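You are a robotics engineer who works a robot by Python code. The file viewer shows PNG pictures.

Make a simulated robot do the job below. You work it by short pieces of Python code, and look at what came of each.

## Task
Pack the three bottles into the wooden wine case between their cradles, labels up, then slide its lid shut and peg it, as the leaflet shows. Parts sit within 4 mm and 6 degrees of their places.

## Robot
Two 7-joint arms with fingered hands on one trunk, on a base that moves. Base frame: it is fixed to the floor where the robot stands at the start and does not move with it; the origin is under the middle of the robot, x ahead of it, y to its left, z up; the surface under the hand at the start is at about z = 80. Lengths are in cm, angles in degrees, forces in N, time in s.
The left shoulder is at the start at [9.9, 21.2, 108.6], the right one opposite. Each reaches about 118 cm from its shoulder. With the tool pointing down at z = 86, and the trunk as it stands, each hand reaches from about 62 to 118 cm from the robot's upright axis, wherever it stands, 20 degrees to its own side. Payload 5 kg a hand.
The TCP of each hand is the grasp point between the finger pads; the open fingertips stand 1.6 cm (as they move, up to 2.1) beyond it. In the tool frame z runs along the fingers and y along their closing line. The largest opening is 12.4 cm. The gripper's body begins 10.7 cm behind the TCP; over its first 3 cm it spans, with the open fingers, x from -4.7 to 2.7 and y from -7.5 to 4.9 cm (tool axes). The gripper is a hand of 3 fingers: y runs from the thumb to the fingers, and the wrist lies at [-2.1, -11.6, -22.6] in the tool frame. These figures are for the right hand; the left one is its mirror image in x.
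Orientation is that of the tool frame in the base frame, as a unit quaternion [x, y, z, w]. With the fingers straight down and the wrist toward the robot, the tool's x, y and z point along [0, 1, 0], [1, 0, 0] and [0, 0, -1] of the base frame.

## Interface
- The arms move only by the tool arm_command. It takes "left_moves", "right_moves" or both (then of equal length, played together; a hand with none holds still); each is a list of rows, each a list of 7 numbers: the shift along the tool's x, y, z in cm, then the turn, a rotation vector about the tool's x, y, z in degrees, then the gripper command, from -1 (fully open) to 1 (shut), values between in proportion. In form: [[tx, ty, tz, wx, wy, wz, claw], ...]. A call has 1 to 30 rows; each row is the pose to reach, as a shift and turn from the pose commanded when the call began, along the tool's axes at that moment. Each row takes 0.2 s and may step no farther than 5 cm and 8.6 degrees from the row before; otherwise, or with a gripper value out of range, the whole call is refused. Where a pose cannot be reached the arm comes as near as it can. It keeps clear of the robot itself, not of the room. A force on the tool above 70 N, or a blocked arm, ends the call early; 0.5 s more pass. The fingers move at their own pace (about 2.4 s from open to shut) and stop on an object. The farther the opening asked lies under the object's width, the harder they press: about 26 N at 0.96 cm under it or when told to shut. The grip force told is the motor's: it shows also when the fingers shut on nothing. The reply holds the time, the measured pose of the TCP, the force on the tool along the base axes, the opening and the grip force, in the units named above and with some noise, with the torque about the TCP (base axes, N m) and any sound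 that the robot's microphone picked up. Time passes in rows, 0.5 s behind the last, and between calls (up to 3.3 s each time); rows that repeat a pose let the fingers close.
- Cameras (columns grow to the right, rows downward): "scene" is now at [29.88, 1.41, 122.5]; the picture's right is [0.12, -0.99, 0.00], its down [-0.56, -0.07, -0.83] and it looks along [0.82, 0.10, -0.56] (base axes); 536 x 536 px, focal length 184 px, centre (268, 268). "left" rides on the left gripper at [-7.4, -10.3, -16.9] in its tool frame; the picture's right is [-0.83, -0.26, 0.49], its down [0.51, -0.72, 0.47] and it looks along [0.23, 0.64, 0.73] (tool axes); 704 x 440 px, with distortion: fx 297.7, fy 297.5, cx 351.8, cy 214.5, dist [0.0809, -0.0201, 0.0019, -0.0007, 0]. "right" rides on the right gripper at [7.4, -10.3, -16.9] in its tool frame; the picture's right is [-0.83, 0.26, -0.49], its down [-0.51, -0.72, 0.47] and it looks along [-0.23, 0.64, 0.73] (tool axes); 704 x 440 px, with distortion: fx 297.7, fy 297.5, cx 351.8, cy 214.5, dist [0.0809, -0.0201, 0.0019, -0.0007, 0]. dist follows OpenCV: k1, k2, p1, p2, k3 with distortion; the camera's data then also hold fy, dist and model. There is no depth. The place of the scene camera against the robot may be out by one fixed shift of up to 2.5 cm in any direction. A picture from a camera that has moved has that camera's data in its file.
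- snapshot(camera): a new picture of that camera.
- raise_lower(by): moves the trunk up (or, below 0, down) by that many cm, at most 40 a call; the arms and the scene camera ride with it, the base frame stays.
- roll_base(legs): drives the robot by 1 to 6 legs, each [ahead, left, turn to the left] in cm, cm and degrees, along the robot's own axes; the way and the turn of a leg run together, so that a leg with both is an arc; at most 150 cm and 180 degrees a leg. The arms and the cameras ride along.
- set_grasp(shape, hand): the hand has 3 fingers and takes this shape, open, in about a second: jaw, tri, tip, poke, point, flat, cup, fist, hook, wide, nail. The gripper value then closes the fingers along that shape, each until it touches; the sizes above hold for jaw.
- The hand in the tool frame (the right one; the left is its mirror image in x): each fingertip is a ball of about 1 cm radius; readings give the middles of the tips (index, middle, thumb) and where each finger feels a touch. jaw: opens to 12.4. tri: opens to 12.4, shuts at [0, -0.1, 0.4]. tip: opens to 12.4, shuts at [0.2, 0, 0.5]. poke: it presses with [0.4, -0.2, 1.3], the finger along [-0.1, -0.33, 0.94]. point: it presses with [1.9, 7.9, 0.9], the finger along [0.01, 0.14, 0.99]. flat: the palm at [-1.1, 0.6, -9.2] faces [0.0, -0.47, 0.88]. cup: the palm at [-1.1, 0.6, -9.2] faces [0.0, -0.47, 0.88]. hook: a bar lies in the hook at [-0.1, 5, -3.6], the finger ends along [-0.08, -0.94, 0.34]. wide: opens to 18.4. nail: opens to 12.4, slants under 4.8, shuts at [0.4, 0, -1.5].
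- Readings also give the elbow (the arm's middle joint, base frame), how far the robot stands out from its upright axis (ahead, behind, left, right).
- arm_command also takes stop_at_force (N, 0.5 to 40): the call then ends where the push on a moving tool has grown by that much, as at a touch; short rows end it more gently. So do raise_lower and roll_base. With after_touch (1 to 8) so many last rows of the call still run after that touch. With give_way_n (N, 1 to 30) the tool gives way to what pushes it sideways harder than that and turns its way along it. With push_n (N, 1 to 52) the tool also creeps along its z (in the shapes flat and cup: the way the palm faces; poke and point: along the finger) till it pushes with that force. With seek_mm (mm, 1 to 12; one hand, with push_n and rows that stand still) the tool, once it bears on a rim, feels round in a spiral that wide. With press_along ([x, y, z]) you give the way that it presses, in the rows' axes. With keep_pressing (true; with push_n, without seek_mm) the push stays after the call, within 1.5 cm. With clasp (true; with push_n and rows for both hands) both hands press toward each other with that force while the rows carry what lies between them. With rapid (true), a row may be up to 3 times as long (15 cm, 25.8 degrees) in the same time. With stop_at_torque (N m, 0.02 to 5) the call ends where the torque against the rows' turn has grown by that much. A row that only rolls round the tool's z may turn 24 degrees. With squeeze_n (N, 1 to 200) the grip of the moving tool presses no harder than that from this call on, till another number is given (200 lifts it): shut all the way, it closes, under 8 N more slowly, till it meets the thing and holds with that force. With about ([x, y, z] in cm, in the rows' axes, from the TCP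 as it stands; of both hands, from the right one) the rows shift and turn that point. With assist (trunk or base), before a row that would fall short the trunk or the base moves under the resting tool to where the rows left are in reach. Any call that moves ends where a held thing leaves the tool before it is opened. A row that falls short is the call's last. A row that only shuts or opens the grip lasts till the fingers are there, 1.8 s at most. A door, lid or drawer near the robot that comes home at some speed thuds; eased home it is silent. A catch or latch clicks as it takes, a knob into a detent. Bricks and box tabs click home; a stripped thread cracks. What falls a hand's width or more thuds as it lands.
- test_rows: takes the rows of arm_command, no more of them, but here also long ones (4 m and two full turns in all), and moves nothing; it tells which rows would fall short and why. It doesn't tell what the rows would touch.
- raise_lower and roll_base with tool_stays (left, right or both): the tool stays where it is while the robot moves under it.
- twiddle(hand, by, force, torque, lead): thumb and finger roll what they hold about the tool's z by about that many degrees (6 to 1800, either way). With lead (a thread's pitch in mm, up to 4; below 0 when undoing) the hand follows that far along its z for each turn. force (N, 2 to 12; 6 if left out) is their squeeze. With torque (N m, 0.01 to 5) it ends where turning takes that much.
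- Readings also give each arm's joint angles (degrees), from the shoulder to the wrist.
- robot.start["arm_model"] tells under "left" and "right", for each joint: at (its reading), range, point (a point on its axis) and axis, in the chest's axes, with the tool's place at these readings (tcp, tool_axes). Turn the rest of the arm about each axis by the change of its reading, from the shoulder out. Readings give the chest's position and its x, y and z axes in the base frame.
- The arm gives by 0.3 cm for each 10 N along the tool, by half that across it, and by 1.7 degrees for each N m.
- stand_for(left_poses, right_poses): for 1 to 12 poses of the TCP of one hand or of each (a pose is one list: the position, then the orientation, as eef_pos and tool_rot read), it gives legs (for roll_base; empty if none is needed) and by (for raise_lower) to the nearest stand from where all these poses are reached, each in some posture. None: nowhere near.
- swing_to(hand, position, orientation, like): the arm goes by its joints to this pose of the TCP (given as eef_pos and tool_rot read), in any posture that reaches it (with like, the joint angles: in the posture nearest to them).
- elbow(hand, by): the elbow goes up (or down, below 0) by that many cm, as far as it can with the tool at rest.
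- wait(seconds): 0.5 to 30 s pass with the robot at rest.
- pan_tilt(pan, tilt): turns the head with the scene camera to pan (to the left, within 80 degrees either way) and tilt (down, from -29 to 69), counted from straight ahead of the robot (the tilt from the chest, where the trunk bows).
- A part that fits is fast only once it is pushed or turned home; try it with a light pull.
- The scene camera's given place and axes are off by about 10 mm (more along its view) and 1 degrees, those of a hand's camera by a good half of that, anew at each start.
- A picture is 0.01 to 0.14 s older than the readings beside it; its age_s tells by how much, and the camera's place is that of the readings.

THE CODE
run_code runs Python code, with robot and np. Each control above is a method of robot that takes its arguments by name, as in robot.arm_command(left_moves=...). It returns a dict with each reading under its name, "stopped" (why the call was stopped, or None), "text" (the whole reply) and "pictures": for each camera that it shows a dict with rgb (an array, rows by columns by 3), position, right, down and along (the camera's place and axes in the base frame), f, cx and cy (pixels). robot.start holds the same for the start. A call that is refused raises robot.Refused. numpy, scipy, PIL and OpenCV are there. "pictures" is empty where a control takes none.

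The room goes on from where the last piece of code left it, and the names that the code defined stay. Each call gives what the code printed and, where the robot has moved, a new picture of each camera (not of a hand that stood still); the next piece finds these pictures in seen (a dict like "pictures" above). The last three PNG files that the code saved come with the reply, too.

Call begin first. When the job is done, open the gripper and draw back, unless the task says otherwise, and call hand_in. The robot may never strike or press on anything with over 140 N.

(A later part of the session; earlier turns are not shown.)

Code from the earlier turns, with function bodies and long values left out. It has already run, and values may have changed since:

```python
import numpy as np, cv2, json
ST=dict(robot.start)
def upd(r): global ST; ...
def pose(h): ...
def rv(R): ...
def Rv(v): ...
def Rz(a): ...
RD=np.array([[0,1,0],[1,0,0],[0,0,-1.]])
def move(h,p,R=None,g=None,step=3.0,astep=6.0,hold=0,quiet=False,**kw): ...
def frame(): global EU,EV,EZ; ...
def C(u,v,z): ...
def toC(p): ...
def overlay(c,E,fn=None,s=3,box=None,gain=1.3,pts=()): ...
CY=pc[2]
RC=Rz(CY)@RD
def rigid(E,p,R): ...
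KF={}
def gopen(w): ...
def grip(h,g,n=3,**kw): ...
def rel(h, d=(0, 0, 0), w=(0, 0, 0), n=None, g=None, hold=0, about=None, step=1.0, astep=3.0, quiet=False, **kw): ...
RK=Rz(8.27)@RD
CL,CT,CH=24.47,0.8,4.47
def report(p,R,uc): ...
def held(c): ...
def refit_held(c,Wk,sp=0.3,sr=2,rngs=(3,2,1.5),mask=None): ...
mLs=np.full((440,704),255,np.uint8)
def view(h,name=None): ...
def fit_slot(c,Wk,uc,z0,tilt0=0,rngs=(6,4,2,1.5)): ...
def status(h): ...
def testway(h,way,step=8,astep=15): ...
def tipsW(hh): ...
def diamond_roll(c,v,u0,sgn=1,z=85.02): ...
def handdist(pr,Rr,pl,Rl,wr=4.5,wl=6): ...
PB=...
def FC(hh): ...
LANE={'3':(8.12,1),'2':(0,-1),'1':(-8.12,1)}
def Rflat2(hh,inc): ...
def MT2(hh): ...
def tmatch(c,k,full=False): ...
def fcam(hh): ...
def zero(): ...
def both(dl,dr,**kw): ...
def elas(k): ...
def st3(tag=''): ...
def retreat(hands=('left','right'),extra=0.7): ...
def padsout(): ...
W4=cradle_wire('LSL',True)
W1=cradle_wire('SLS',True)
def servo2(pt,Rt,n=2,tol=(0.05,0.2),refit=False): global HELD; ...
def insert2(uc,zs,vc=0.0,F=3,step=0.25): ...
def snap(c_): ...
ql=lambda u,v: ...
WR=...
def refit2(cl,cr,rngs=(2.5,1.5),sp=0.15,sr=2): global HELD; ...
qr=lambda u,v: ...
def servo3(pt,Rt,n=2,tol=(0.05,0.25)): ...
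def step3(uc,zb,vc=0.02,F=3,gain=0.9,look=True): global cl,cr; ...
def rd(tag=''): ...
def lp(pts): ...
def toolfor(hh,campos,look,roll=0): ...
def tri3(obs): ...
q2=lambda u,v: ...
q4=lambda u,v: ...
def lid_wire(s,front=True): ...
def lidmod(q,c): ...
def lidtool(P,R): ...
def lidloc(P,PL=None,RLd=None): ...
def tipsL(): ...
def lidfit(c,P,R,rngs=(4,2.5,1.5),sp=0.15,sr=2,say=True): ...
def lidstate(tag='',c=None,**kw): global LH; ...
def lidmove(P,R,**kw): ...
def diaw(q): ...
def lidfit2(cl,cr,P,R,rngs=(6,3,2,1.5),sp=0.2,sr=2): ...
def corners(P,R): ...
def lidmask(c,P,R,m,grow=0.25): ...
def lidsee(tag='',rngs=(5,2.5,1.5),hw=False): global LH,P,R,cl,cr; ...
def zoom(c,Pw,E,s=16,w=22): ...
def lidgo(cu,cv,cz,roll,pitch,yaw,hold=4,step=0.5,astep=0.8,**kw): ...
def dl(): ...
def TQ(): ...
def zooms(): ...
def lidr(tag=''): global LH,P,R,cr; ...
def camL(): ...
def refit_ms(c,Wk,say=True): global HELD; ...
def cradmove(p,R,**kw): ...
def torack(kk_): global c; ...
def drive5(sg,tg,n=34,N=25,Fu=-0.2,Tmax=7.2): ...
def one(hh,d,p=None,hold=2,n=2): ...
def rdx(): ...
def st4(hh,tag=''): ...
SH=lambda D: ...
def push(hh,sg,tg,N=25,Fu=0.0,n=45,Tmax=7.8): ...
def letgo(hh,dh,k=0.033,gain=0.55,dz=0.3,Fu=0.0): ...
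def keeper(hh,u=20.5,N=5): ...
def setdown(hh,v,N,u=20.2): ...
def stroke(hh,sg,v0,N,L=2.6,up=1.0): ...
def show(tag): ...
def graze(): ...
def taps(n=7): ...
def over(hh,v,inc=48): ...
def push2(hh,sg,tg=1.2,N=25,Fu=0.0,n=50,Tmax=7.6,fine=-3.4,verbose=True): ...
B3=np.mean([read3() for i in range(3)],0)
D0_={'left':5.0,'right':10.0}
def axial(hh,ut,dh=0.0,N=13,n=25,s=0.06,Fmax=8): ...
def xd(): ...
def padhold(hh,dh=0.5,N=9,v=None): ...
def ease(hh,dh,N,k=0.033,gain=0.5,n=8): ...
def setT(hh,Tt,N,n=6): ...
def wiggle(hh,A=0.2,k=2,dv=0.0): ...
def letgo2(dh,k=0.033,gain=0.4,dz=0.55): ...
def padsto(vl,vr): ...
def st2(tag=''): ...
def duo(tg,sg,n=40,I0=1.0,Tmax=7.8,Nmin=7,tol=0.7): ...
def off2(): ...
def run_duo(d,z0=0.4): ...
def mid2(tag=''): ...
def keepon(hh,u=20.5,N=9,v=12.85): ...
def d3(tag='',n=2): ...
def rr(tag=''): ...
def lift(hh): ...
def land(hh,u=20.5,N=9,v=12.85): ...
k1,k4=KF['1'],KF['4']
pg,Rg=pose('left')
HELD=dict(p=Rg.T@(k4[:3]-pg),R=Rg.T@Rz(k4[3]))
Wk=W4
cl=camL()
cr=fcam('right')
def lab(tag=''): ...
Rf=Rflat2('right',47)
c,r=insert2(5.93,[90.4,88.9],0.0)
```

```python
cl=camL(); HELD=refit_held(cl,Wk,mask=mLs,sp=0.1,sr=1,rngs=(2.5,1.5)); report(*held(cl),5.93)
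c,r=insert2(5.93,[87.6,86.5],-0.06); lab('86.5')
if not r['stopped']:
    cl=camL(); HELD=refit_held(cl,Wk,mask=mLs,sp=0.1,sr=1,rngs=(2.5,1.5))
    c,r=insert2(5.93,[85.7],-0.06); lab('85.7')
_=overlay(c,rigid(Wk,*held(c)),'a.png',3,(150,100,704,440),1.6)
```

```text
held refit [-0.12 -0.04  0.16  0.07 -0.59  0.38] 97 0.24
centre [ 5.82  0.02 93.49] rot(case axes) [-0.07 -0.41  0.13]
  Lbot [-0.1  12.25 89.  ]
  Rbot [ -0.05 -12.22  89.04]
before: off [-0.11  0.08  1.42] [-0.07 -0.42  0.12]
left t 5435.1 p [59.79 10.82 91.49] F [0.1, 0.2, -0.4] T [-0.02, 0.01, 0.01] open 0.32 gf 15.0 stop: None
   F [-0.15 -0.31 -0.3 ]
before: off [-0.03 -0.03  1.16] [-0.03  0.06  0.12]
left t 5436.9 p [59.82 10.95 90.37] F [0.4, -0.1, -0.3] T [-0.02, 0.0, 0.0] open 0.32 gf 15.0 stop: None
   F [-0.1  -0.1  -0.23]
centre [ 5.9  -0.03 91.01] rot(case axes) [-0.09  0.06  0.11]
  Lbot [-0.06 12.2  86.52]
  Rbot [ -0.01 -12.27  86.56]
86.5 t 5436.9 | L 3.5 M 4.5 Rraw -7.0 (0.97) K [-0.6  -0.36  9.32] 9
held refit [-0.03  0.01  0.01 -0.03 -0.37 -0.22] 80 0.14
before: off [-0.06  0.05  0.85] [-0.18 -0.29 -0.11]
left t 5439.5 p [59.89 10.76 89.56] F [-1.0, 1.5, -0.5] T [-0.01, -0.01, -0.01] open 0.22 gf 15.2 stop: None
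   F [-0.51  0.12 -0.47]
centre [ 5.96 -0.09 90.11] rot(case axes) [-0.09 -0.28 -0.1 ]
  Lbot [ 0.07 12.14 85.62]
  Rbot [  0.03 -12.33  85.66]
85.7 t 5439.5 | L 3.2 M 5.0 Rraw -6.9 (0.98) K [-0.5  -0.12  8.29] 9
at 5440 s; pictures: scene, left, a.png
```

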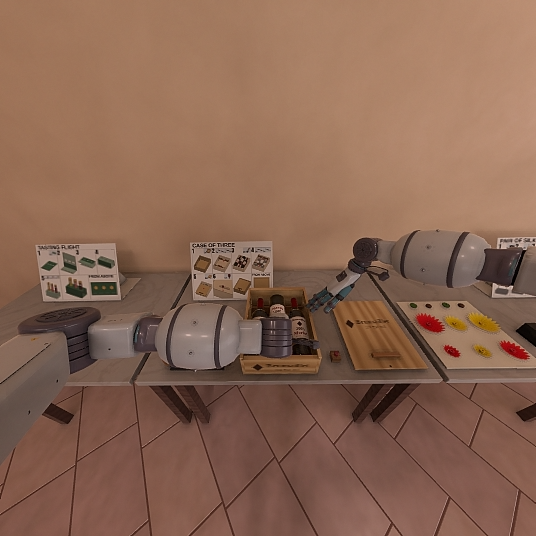

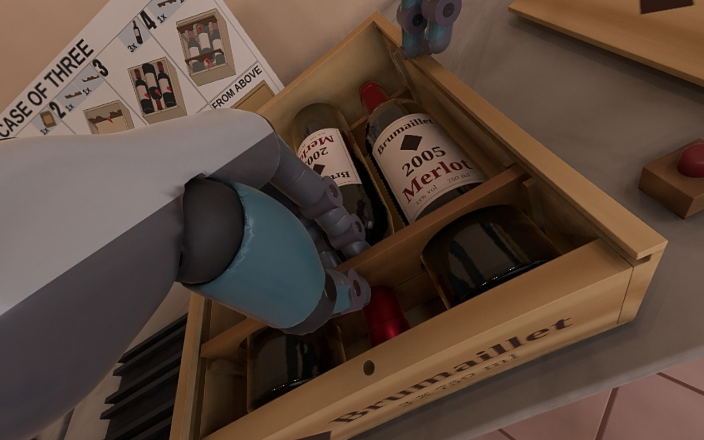

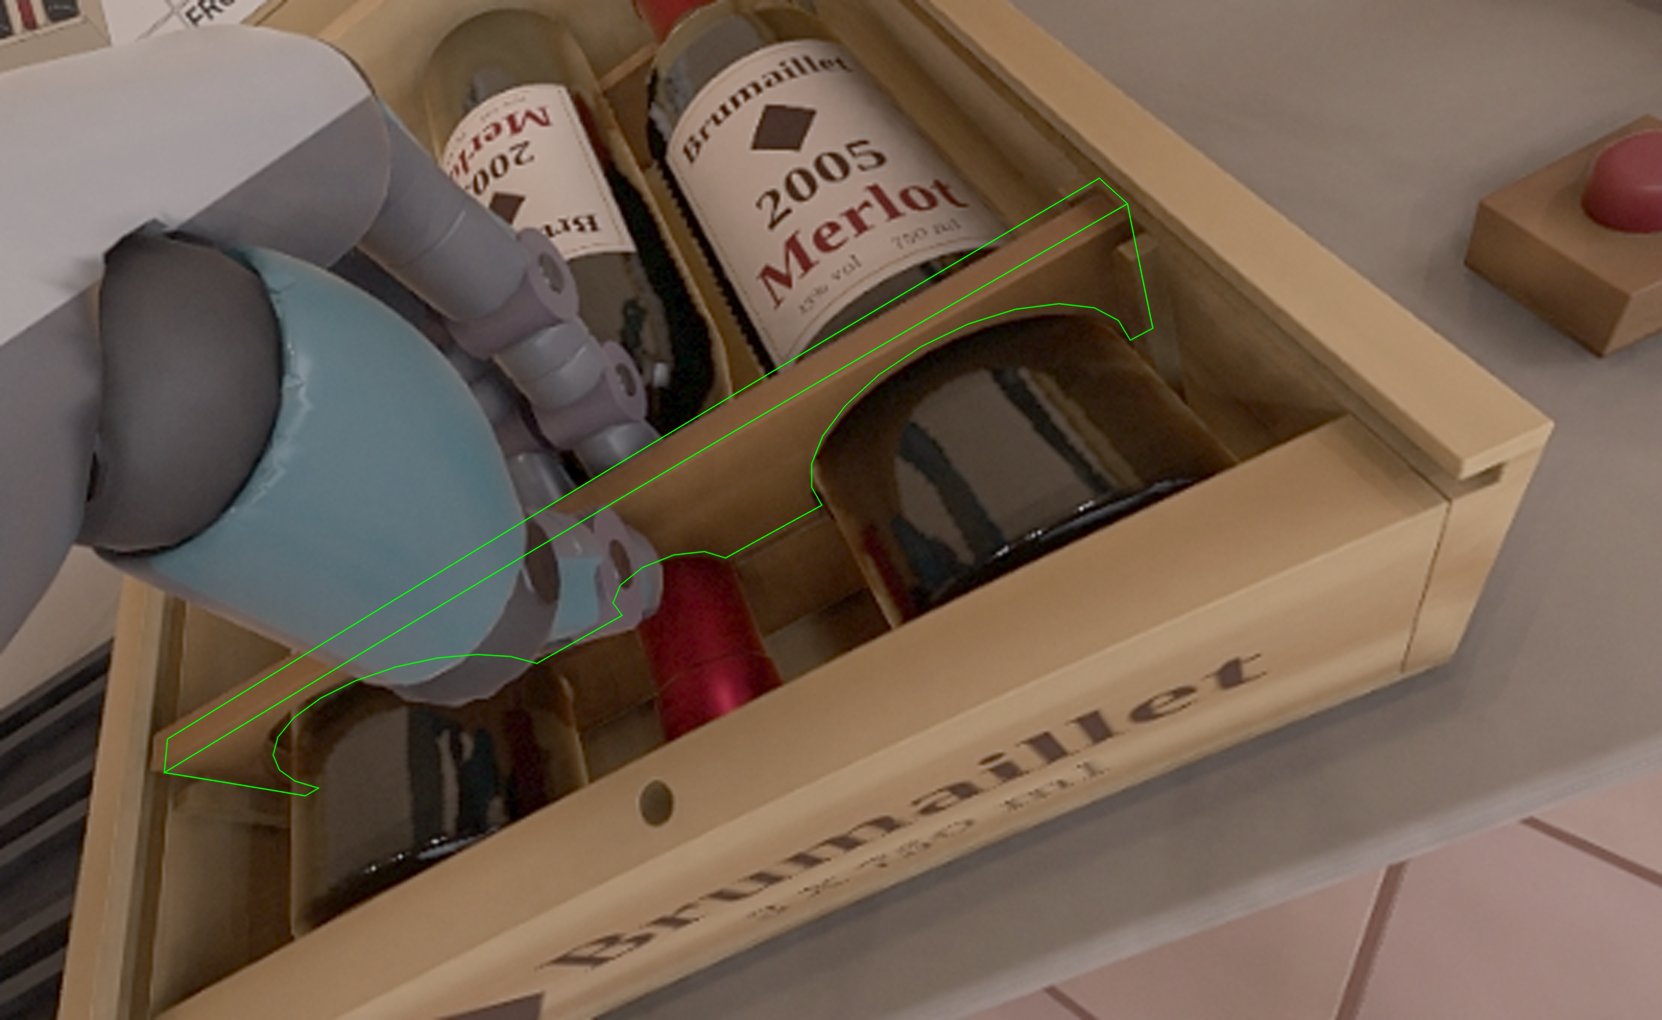

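```python
for i in range(8):
    r=rel('left',[0,0,-0.12],n=1,hold=4,quiet=True); F=FC('left'); print(pose('left')[0][2],F)
    if F[2]>1.0: break
o=lab('seat'); c=camL(); HELD=refit_held(c,Wk,mask=mLs,sp=0.15,sr=1,rngs=(3,2,1.5)); report(*held(c),5.93)
if toC(held(c)[0])[2]<89.85:
    grip('left',gopen(1.6),4); o=lab('open')
    r=rel('left',[0,0,3],step=0.6,stop_at_force=4,quiet=True); print(r['stopped'])
    r=rel('left',[0,0,9],step=2.5,hold=3,quiet=True); o=lab('clear')
    c=camL(); pf,mod=fit_slot(c,Wk,5.93,89.6); print('front upper',pf)
_=overlay(c,rigid(Wk,C(5.93,-0.05,89.55),Rz(CY)),'a.png',3,(150,100,704,440),1.6)
```

```text
89.33 [-0.01  0.24 -0.45]
89.19 [-0.42  0.59 -0.15]
89.08 [ 0.01 -0.13 -0.54]
89.02 [-0.14  0.25 -0.18]
88.89 [-1.19 -0.08 -0.27]
88.85 [-0.2   0.02  2.77]
seat t 5447.1 | L 3.2 M 4.3 Rraw -6.9 (0.97) K [-0.48 -0.57  9.8 ] 9
held refit [-0.02 -0.03  0.05  0.04 -0.32 -0.1 ] 77 0.18
centre [ 5.94 -0.1  89.59] rot(case axes) [-0.19 -0.64 -0.21]
  Lbot [ 0.11 12.12 85.08]
  Rbot [  0.02 -12.35  85.16]
open t 5448.9 | L 3.3 M 4.7 Rraw -7.0 (0.97) K [-0.68  0.26  9.2 ] 9
None
clear t 5452.1 | L 3.5 M 4.7 Rraw -7.0 (0.97) K [-0.6   0.3   9.26] 9
front upper [ 0.01 -0.   90.7  -5.69]
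at 5452 s; pictures: scene, left, a.png
```

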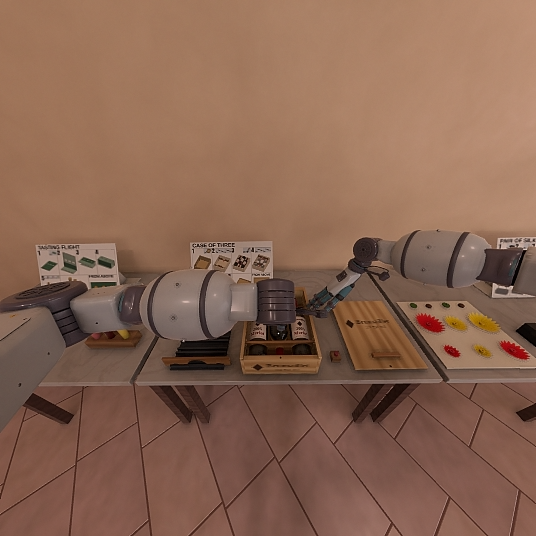

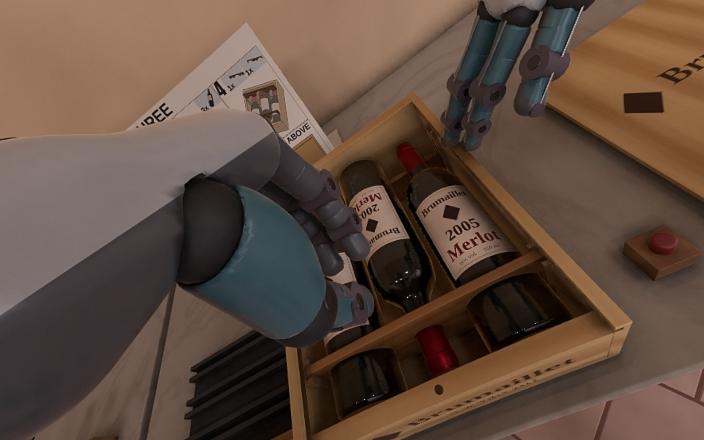

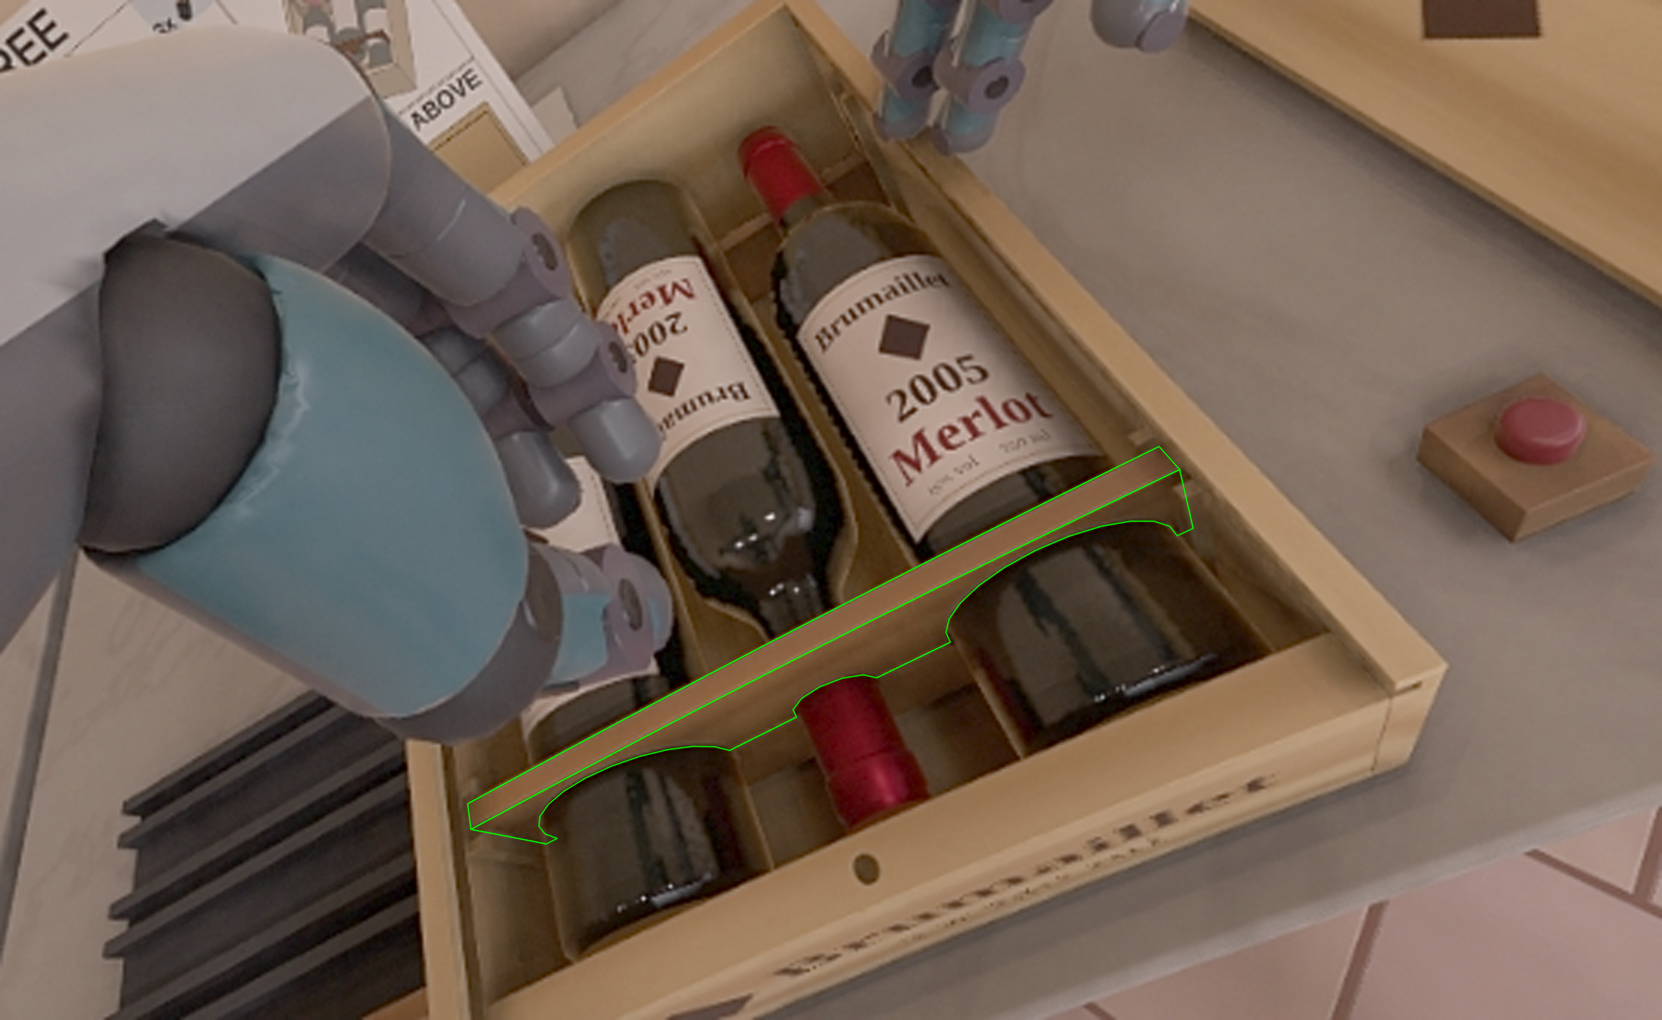

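```python
g1=k1[:3]+Rz(k1[3])@np.array([-0.05,5.1,0])
RK1=Rv(-6*EV)@Rz(k1[3])@RD
r=move('left',C(8,16,103),RC,quiet=True); lab('away')
r=move('left',g1+[0,0,15],RK,g=gopen(1.8),quiet=True)
r=move('left',g1+[0,0,9],RK1,hold=4,quiet=True); status('left'); lab('rack'); print(tipsW('right')[1])
c=view('left')
_=overlay(c,rigid(W1,k1[:3],Rz(k1[3])),'a.png',3,(200,40,704,440),1.5)
```

```text
away t 5453.9 | L 4.0 M 4.5 Rraw -7.2 (0.98) K [-0.6   0.3   9.26] 9
left q [74.8, 79.6, -89.5, 132.6, 23.1, -55.0, 76.1] elbow [6.9, 74.31, 128.92] arm clr (np.float64(22.98), 'rack', 8)
rack t 5457.2 | L 3.5 M 4.5 Rraw -6.9 (0.97) K [-0.26  0.39  8.8 ] 9
[ 20.67 -12.74  91.76]
at 5457 s; pictures: scene, left, a.png
```

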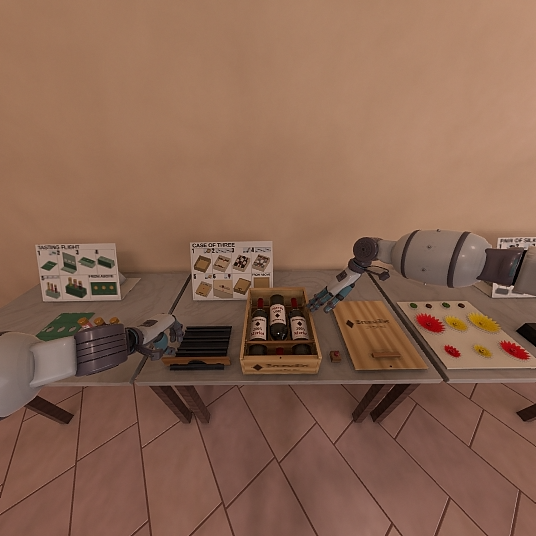

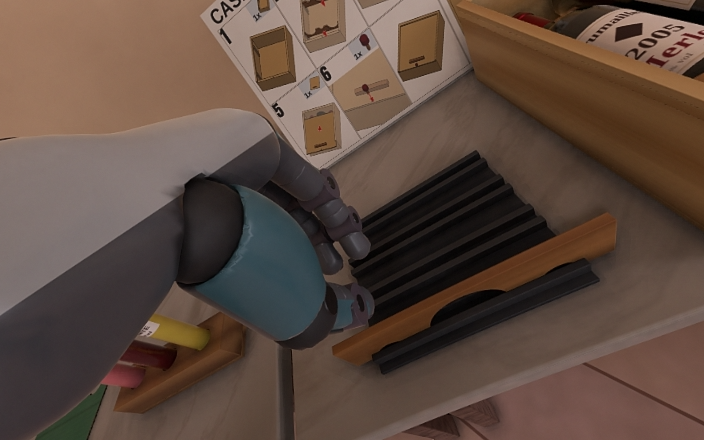

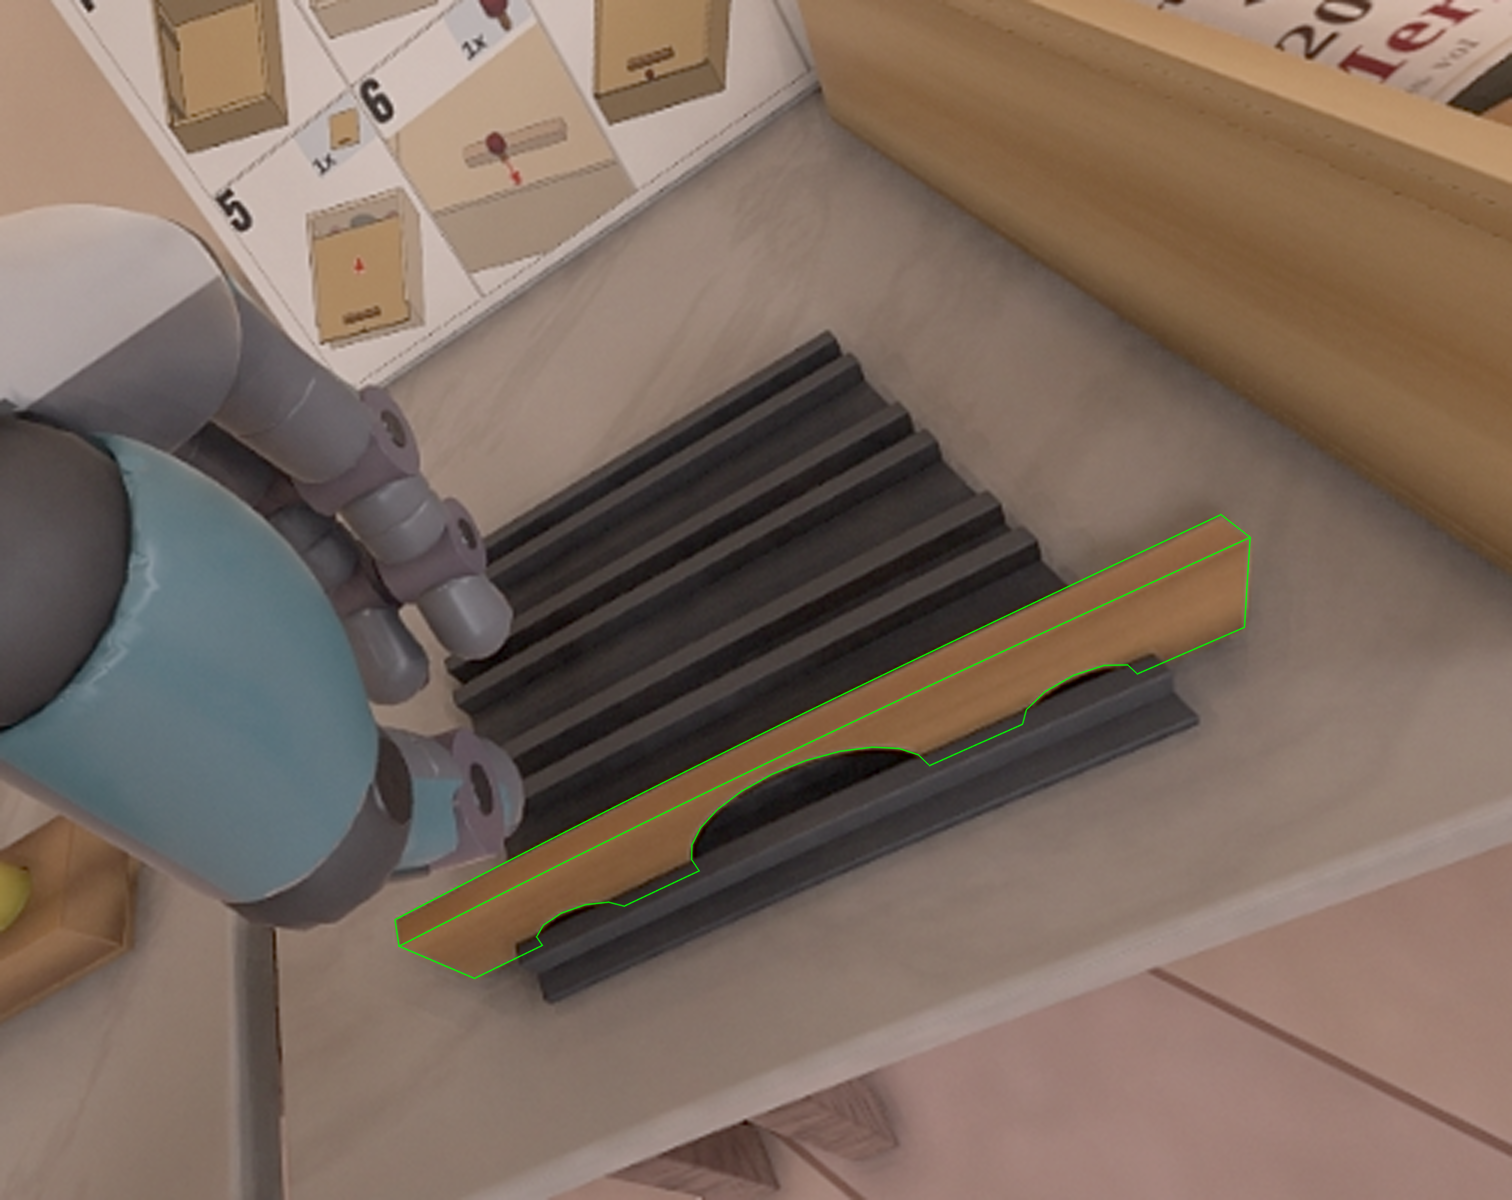

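```python
r=move('left',g1+[0,0,3.0],RK1,hold=2,quiet=True)
r=move('left',g1+[0,0,-0.65],RK1,step=0.5,hold=3,stop_at_force=3,quiet=True); assert not r['stopped'],r['stopped']
r=grip('left',1,4,squeeze_n=15); print(r['left_opening'],r.get('left_touch'))
pg,Rg=pose('left'); HELD=dict(p=Rg.T@(k1[:3]-pg),R=Rg.T@Rz(k1[3])); print(HELD['p']); Wk=W1
r=rel('left',[0,0,2.5],step=0.5,stop_at_force=5,quiet=True); assert not r['stopped'],r['stopped']
r=rel('left',[0,0,13],step=2,hold=4,quiet=True); assert not r['stopped'],r['stopped']
c=view('left'); refit_ms(c,Wk); print(rv(Rz(k1[3]).T@held(c)[1]))
RC1=Rv(-4*EV)@RC
r=move('left',C(14,18,101),RC1,step=2,quiet=True); assert not r['stopped'],r['stopped']
r=move('left',C(26.7,12,100),RC1,step=2,quiet=True); assert not r['stopped'],r['stopped']
r=move('left',C(26.7,5.2,97.2),RC1,step=1.5,hold=4,quiet=True); status('left'); lab('over'); print('hand gap',handdist(*pose('right'),*pose('left')))
cl=camL(); refit_ms(cl,Wk); report(*held(cl),26.7); cr=fcam('right')
overlay(cl,rigid(Wk,*held(cl)),'a.png',3,(150,30,704,440),1.6); _=overlay(cr,rigid(Wk,*held(cl)),'b.png',4,(300,0,680,200),1.5)
```

```text
0.53 [[-1.2, 0.49, 0.35], [1.21, 0.43, 0.39], [0.03, -0.38, 0.31]]
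[-4.97  0.27 -0.56]
held refit [-0.12  0.08  0.01 -0.56  0.17  0.19] 88 0.22
  ms [ 2.  -3.   0.2] 8.8 [-4.91  0.11 -0.41]
[ 1.58 -2.87  0.39]
left q [84.7, 31.2, -84.9, 98.1, 34.7, -73.0, 72.8] elbow [40.02, 54.63, 121.98] arm clr (np.float64(19.4), 'caseL', 8)
over t 5474.1 | L 3.8 M 4.8 Rraw -6.9 (0.97) K [-0.31  0.21  8.97] 9
hand gap (np.float64(16.4), 14, 18)
held refit [-0.03  0.03  0.04  0.05  1.    0.22] 89 0.27
  ms [ 0. -1. -1.] 8.2 [-4.87 -0.01 -0.46]
centre [26.8   0.25 97.77] rot(case axes) [ 2.14 -0.91 -0.38]
  Lbot [ 0.25 12.65 93.76]
  Rbot [  0.09 -11.81  92.84]
at 5474 s; pictures: scene, left, a.png, b.png
```

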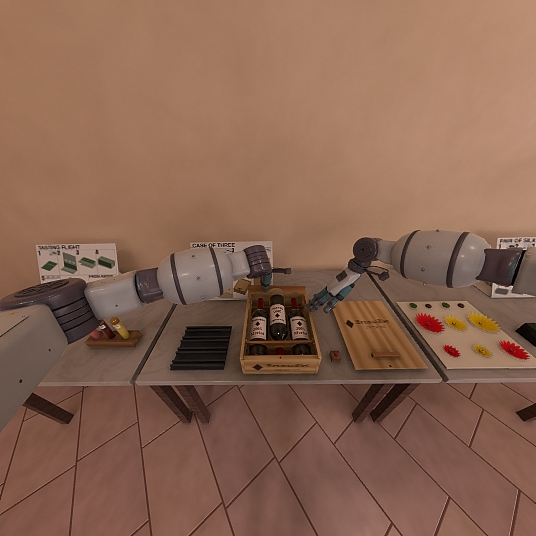

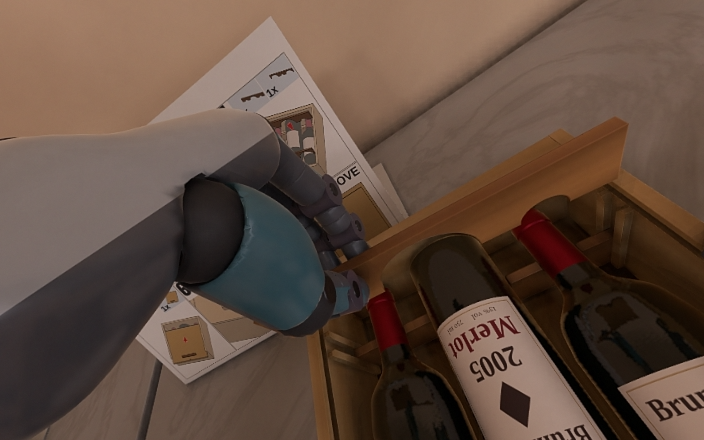

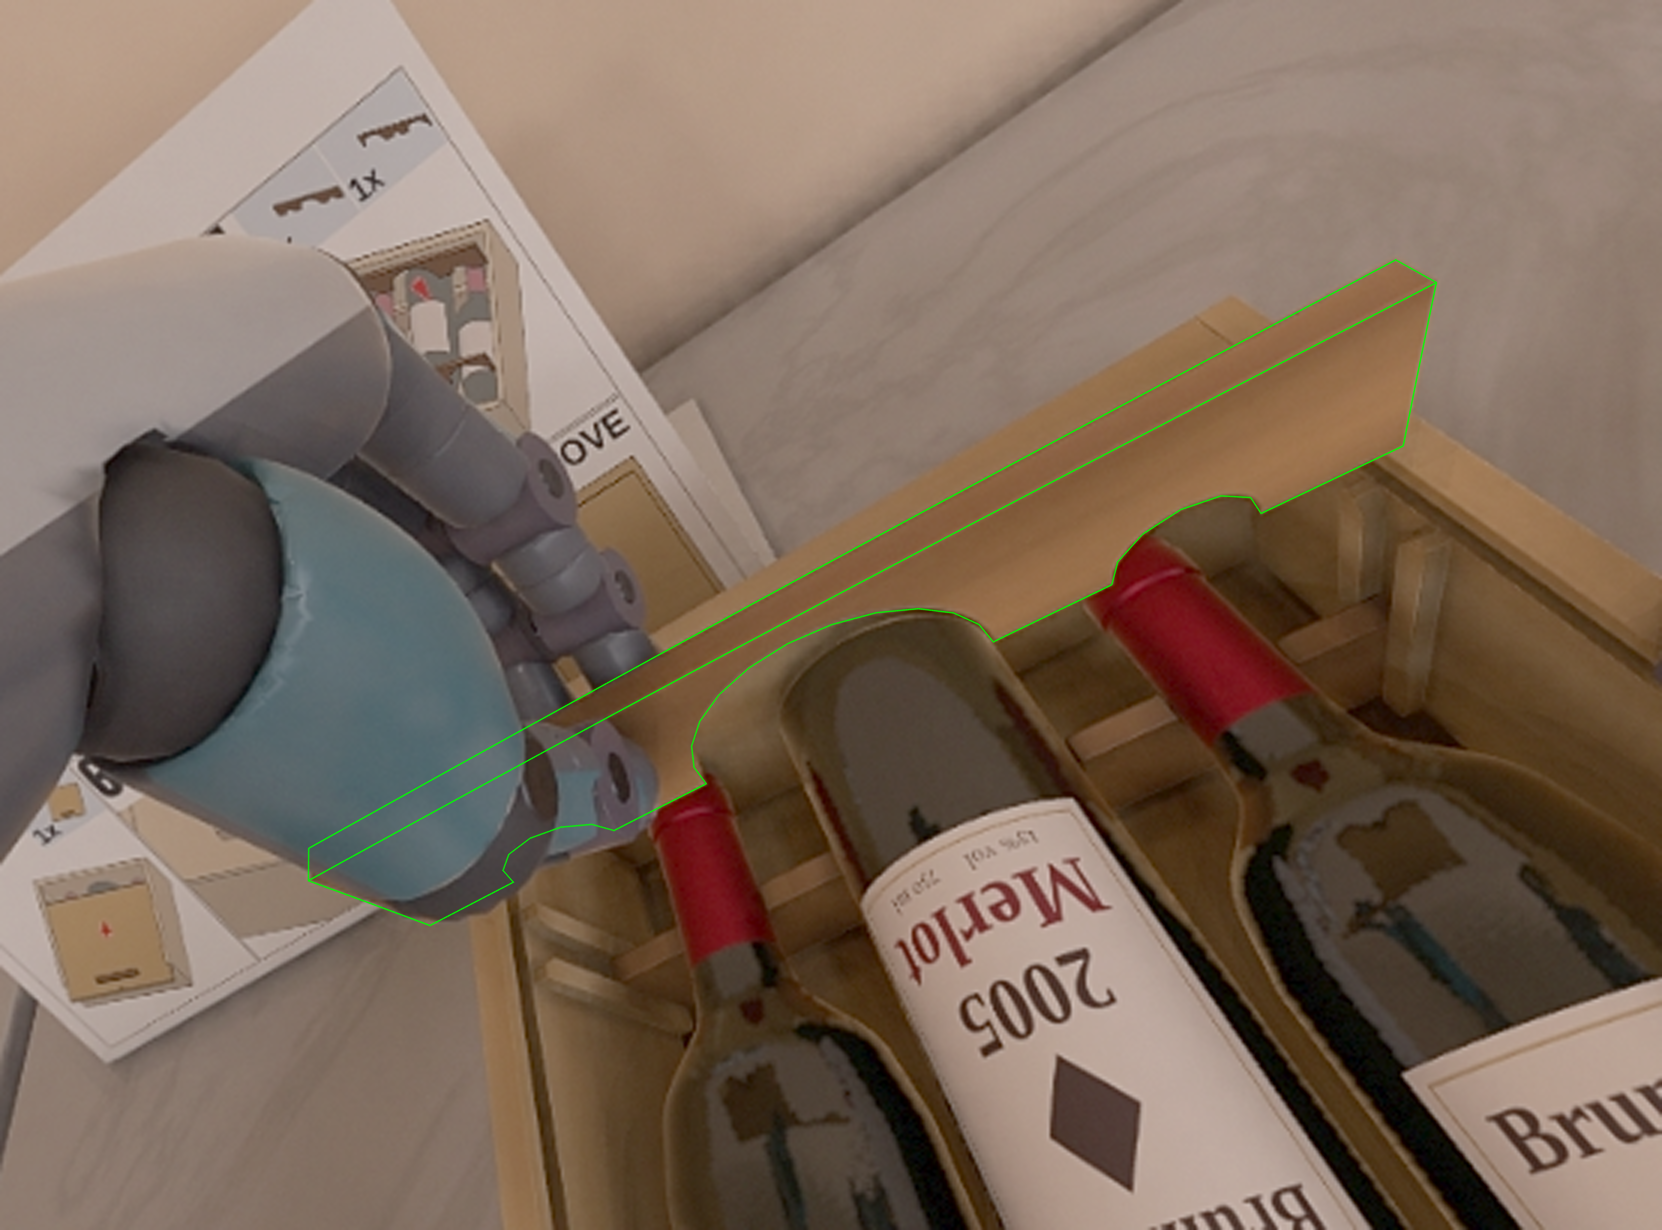

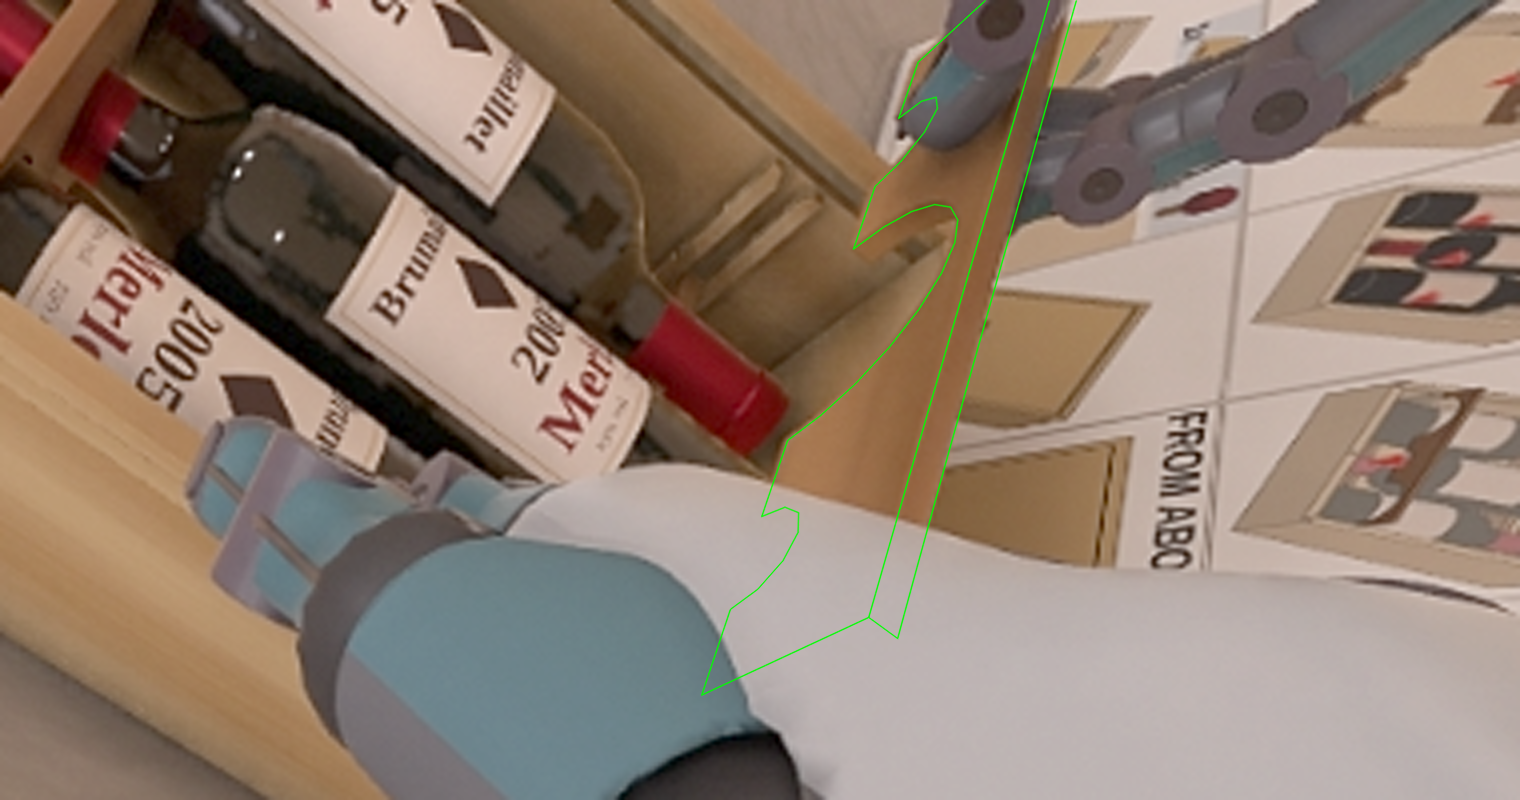

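```python
WR0=WR; WR=W1
def see2():
    global cl,cr
    cl=camL(); cr=fcam('right'); refit2(cl,cr); return held(cl)
def step4(uc,zb,vc=0.0,F=3,gain=0.85,down=True):
    p,Rr=held(cl); pt=C(uc,vc,zb+CH); d=pt-p; w=rv(Rz(CY)@Rr.T); dl=d*[1,1,0]
    r={'stopped':None}
    if np.abs(dl).max()>0.04 or np.abs(w).max()>0.25:
        r=rel('left',dl*gain,w*gain,about=p+(pose('left')[0]-cl['tp']),hold=3,step=0.5,astep=1.0,quiet=True)
    if down:
        r=rel('left',d*[0,0,1],step=0.25,hold=4,stop_at_force=F,quiet=True)
        if r['stopped']: print('STOP',r['stopped'][:60]); upd(robot.wait(seconds=0.5))
    print('   F',FC('left'),ST['left_opening']); report(*see2(),uc); return r
see2()
r=step4(26.7,92.0,gain=1.0)
r=step4(26.7,91.45)
r=step4(26.7,91.45,down=False); lab('ready')
overlay(cl,rigid(Wk,*held(cl)),'a.png',3,(150,30,704,440),1.6); _=overlay(cr,rigid(Wk,*held(cl)),'b.png',4,(300,0,680,200),1.5)
```

```text
refit2 [-0.07  0.01  0.03 -0.08 -0.06  0.26] [88, 97] 0.26
   F [ 0.2  -0.02 -0.54] 0.41
  refit2 [ 0.05 -0.02 -0.01  0.21  0.16 -0.01] [92, 92] 0.24
centre [26.8   0.04 96.45] rot(case axes) [ 0.52  0.23 -0.11]
  Lbot [ 0.1  12.31 92.09]
  Rbot [  0.06 -12.16  91.87]
   F [ 0.1   0.11 -0.18] 0.45
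  refit2 [ 0.04 -0.02  0.01  0.08 -0.18  0.66] [84, 90] 0.22
centre [26.7  -0.03 95.9 ] rot(case axes) [-0.09 -0.06  0.49]
  Lbot [-0.1  12.19 91.41]
  Rbot [  0.11 -12.28  91.45]
   F [ 0.37 -0.23 -0.45] 0.45
  refit2 [ 0.02 -0.01 -0.02  0.15  0.24  0.13] [92, 91] 0.21
centre [26.72 -0.   95.86] rot(case axes) [0.01 0.09 0.13]
  Lbot [-0.01 12.23 91.39]
  Rbot [  0.04 -12.24  91.38]
ready t 5482.0 | L 3.9 M 4.9 Rraw -7.0 (0.97) K [-0.5  -0.32  9.62] 9
at 5482 s; pictures: scene, left, a.png, b.png
```

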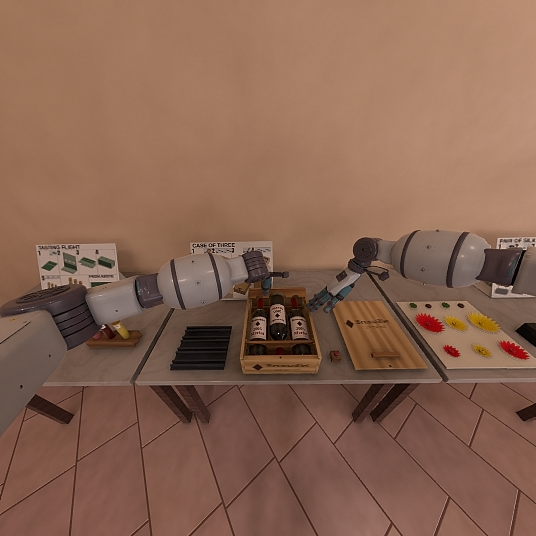

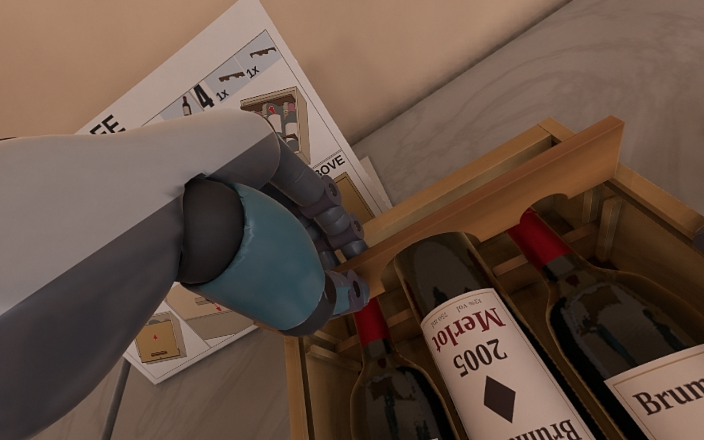

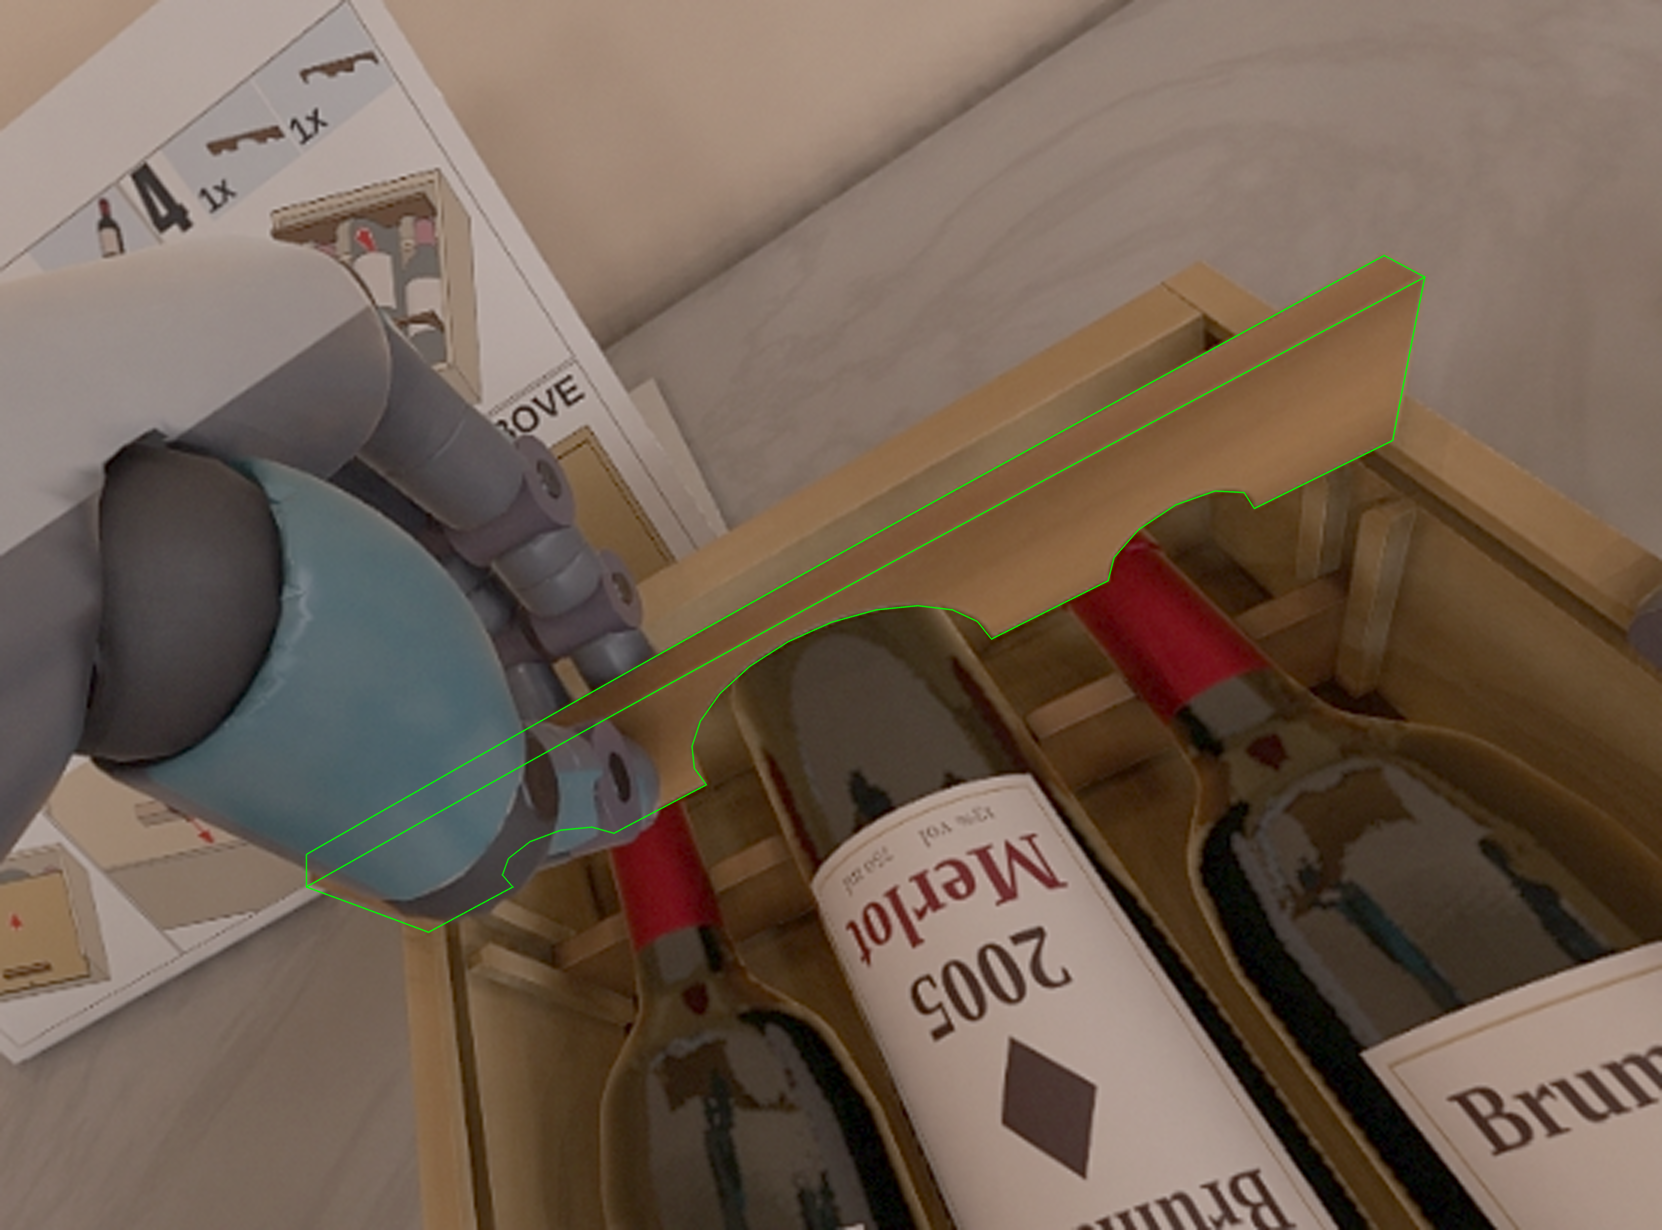

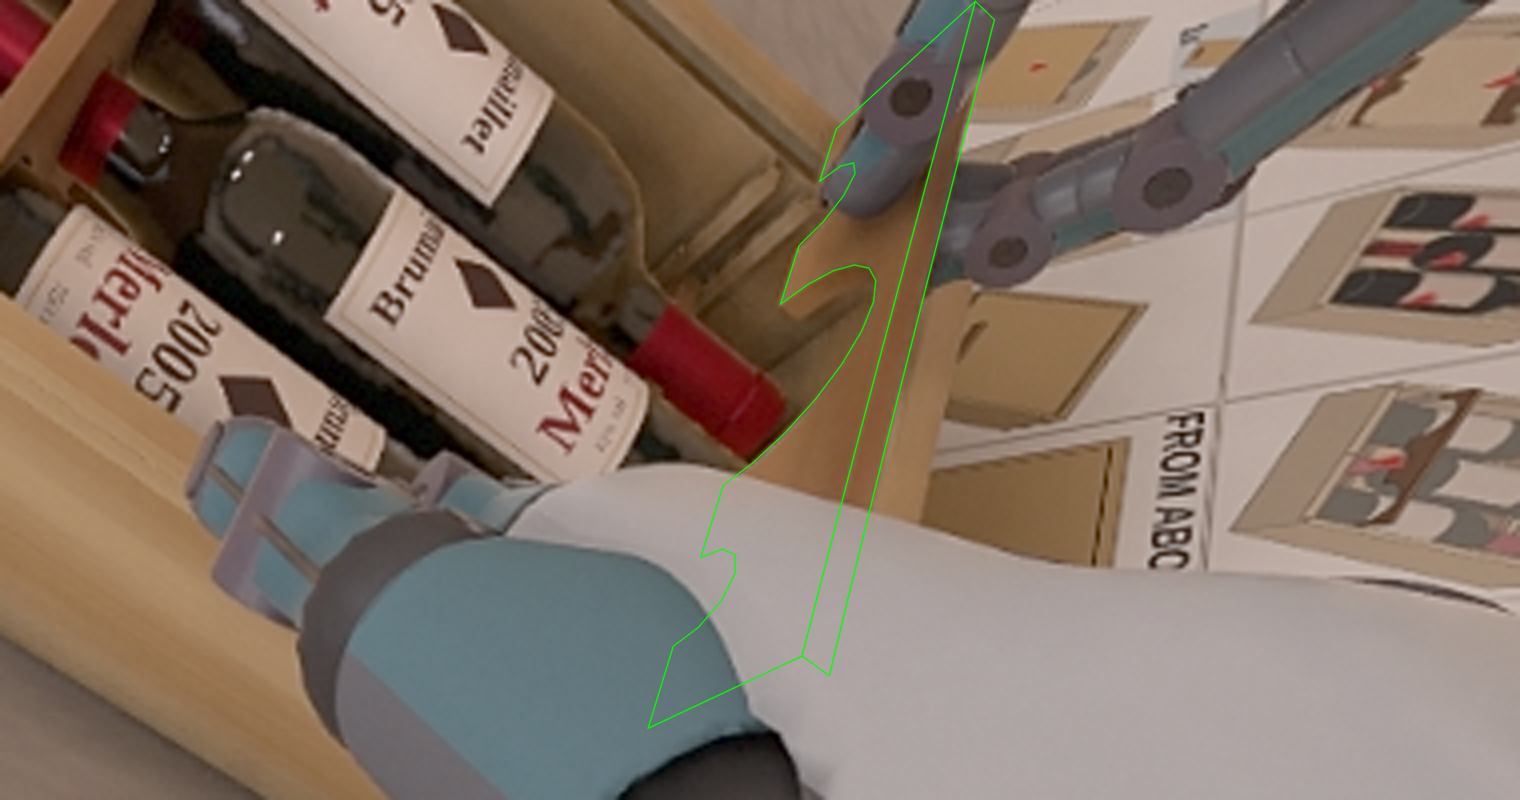

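```python
for zb,vc in ((90.2,0.0),(88.8,-0.03),(87.4,-0.06)):
    r=step4(26.72,zb,vc); lab('%.1f'%zb)
    if r['stopped']: break
overlay(cl,rigid(Wk,*held(cl)),'a.png',3,(150,30,704,440),1.6); _=overlay(cr,rigid(Wk,*held(cl)),'b.png',4,(300,0,680,200),1.5)
```

```text
F [ 0.12  0.06 -0.53] 0.45
  refit2 [-0.01 -0.    0.   -0.05 -0.11 -0.04] [91, 94] 0.26
centre [26.7   0.02 94.69] rot(case axes) [ 0.01 -0.02  0.1 ]
  Lbot [-0.04 12.26 90.22]
  Rbot [ -0.   -12.21  90.21]
90.2 t 5484.2 | L 3.6 M 4.6 Rraw -7.1 (0.98) K [0.19 0.44 8.77] 9
   F [ 0.26  0.17 -0.45] 0.47
  refit2 [ 0.13  0.01 -0.13 -0.18 -0.28 -0.63] [88, 67] 0.4
centre [26.61 -0.04 93.14] rot(case axes) [-0.26 -0.2  -0.5 ]
  Lbot [ 0.01 12.18 88.62]
  Rbot [ -0.21 -12.29  88.73]
88.8 t 5487.7 | L 3.9 M 4.6 Rraw -6.9 (0.97) K [ 0.18  0.18 10.47] 9
   F [-0.11  0.01 -0.19] 0.47
  refit2 [ 0.04 -0.03  0.03  0.52  0.67 -0.37] [82, 76] 0.42
centre [26.66 -0.15 91.93] rot(case axes) [ 0.37  0.37 -0.34]
  Lbot [-0.02 12.11 87.54]
  Rbot [ -0.17 -12.36  87.38]
87.4 t 5491.5 | L 4.1 M 5.1 Rraw -7.0 (0.97) K [-0.51  0.24  7.26] 9
at 5491 s; pictures: scene, left, a.png, b.png
```

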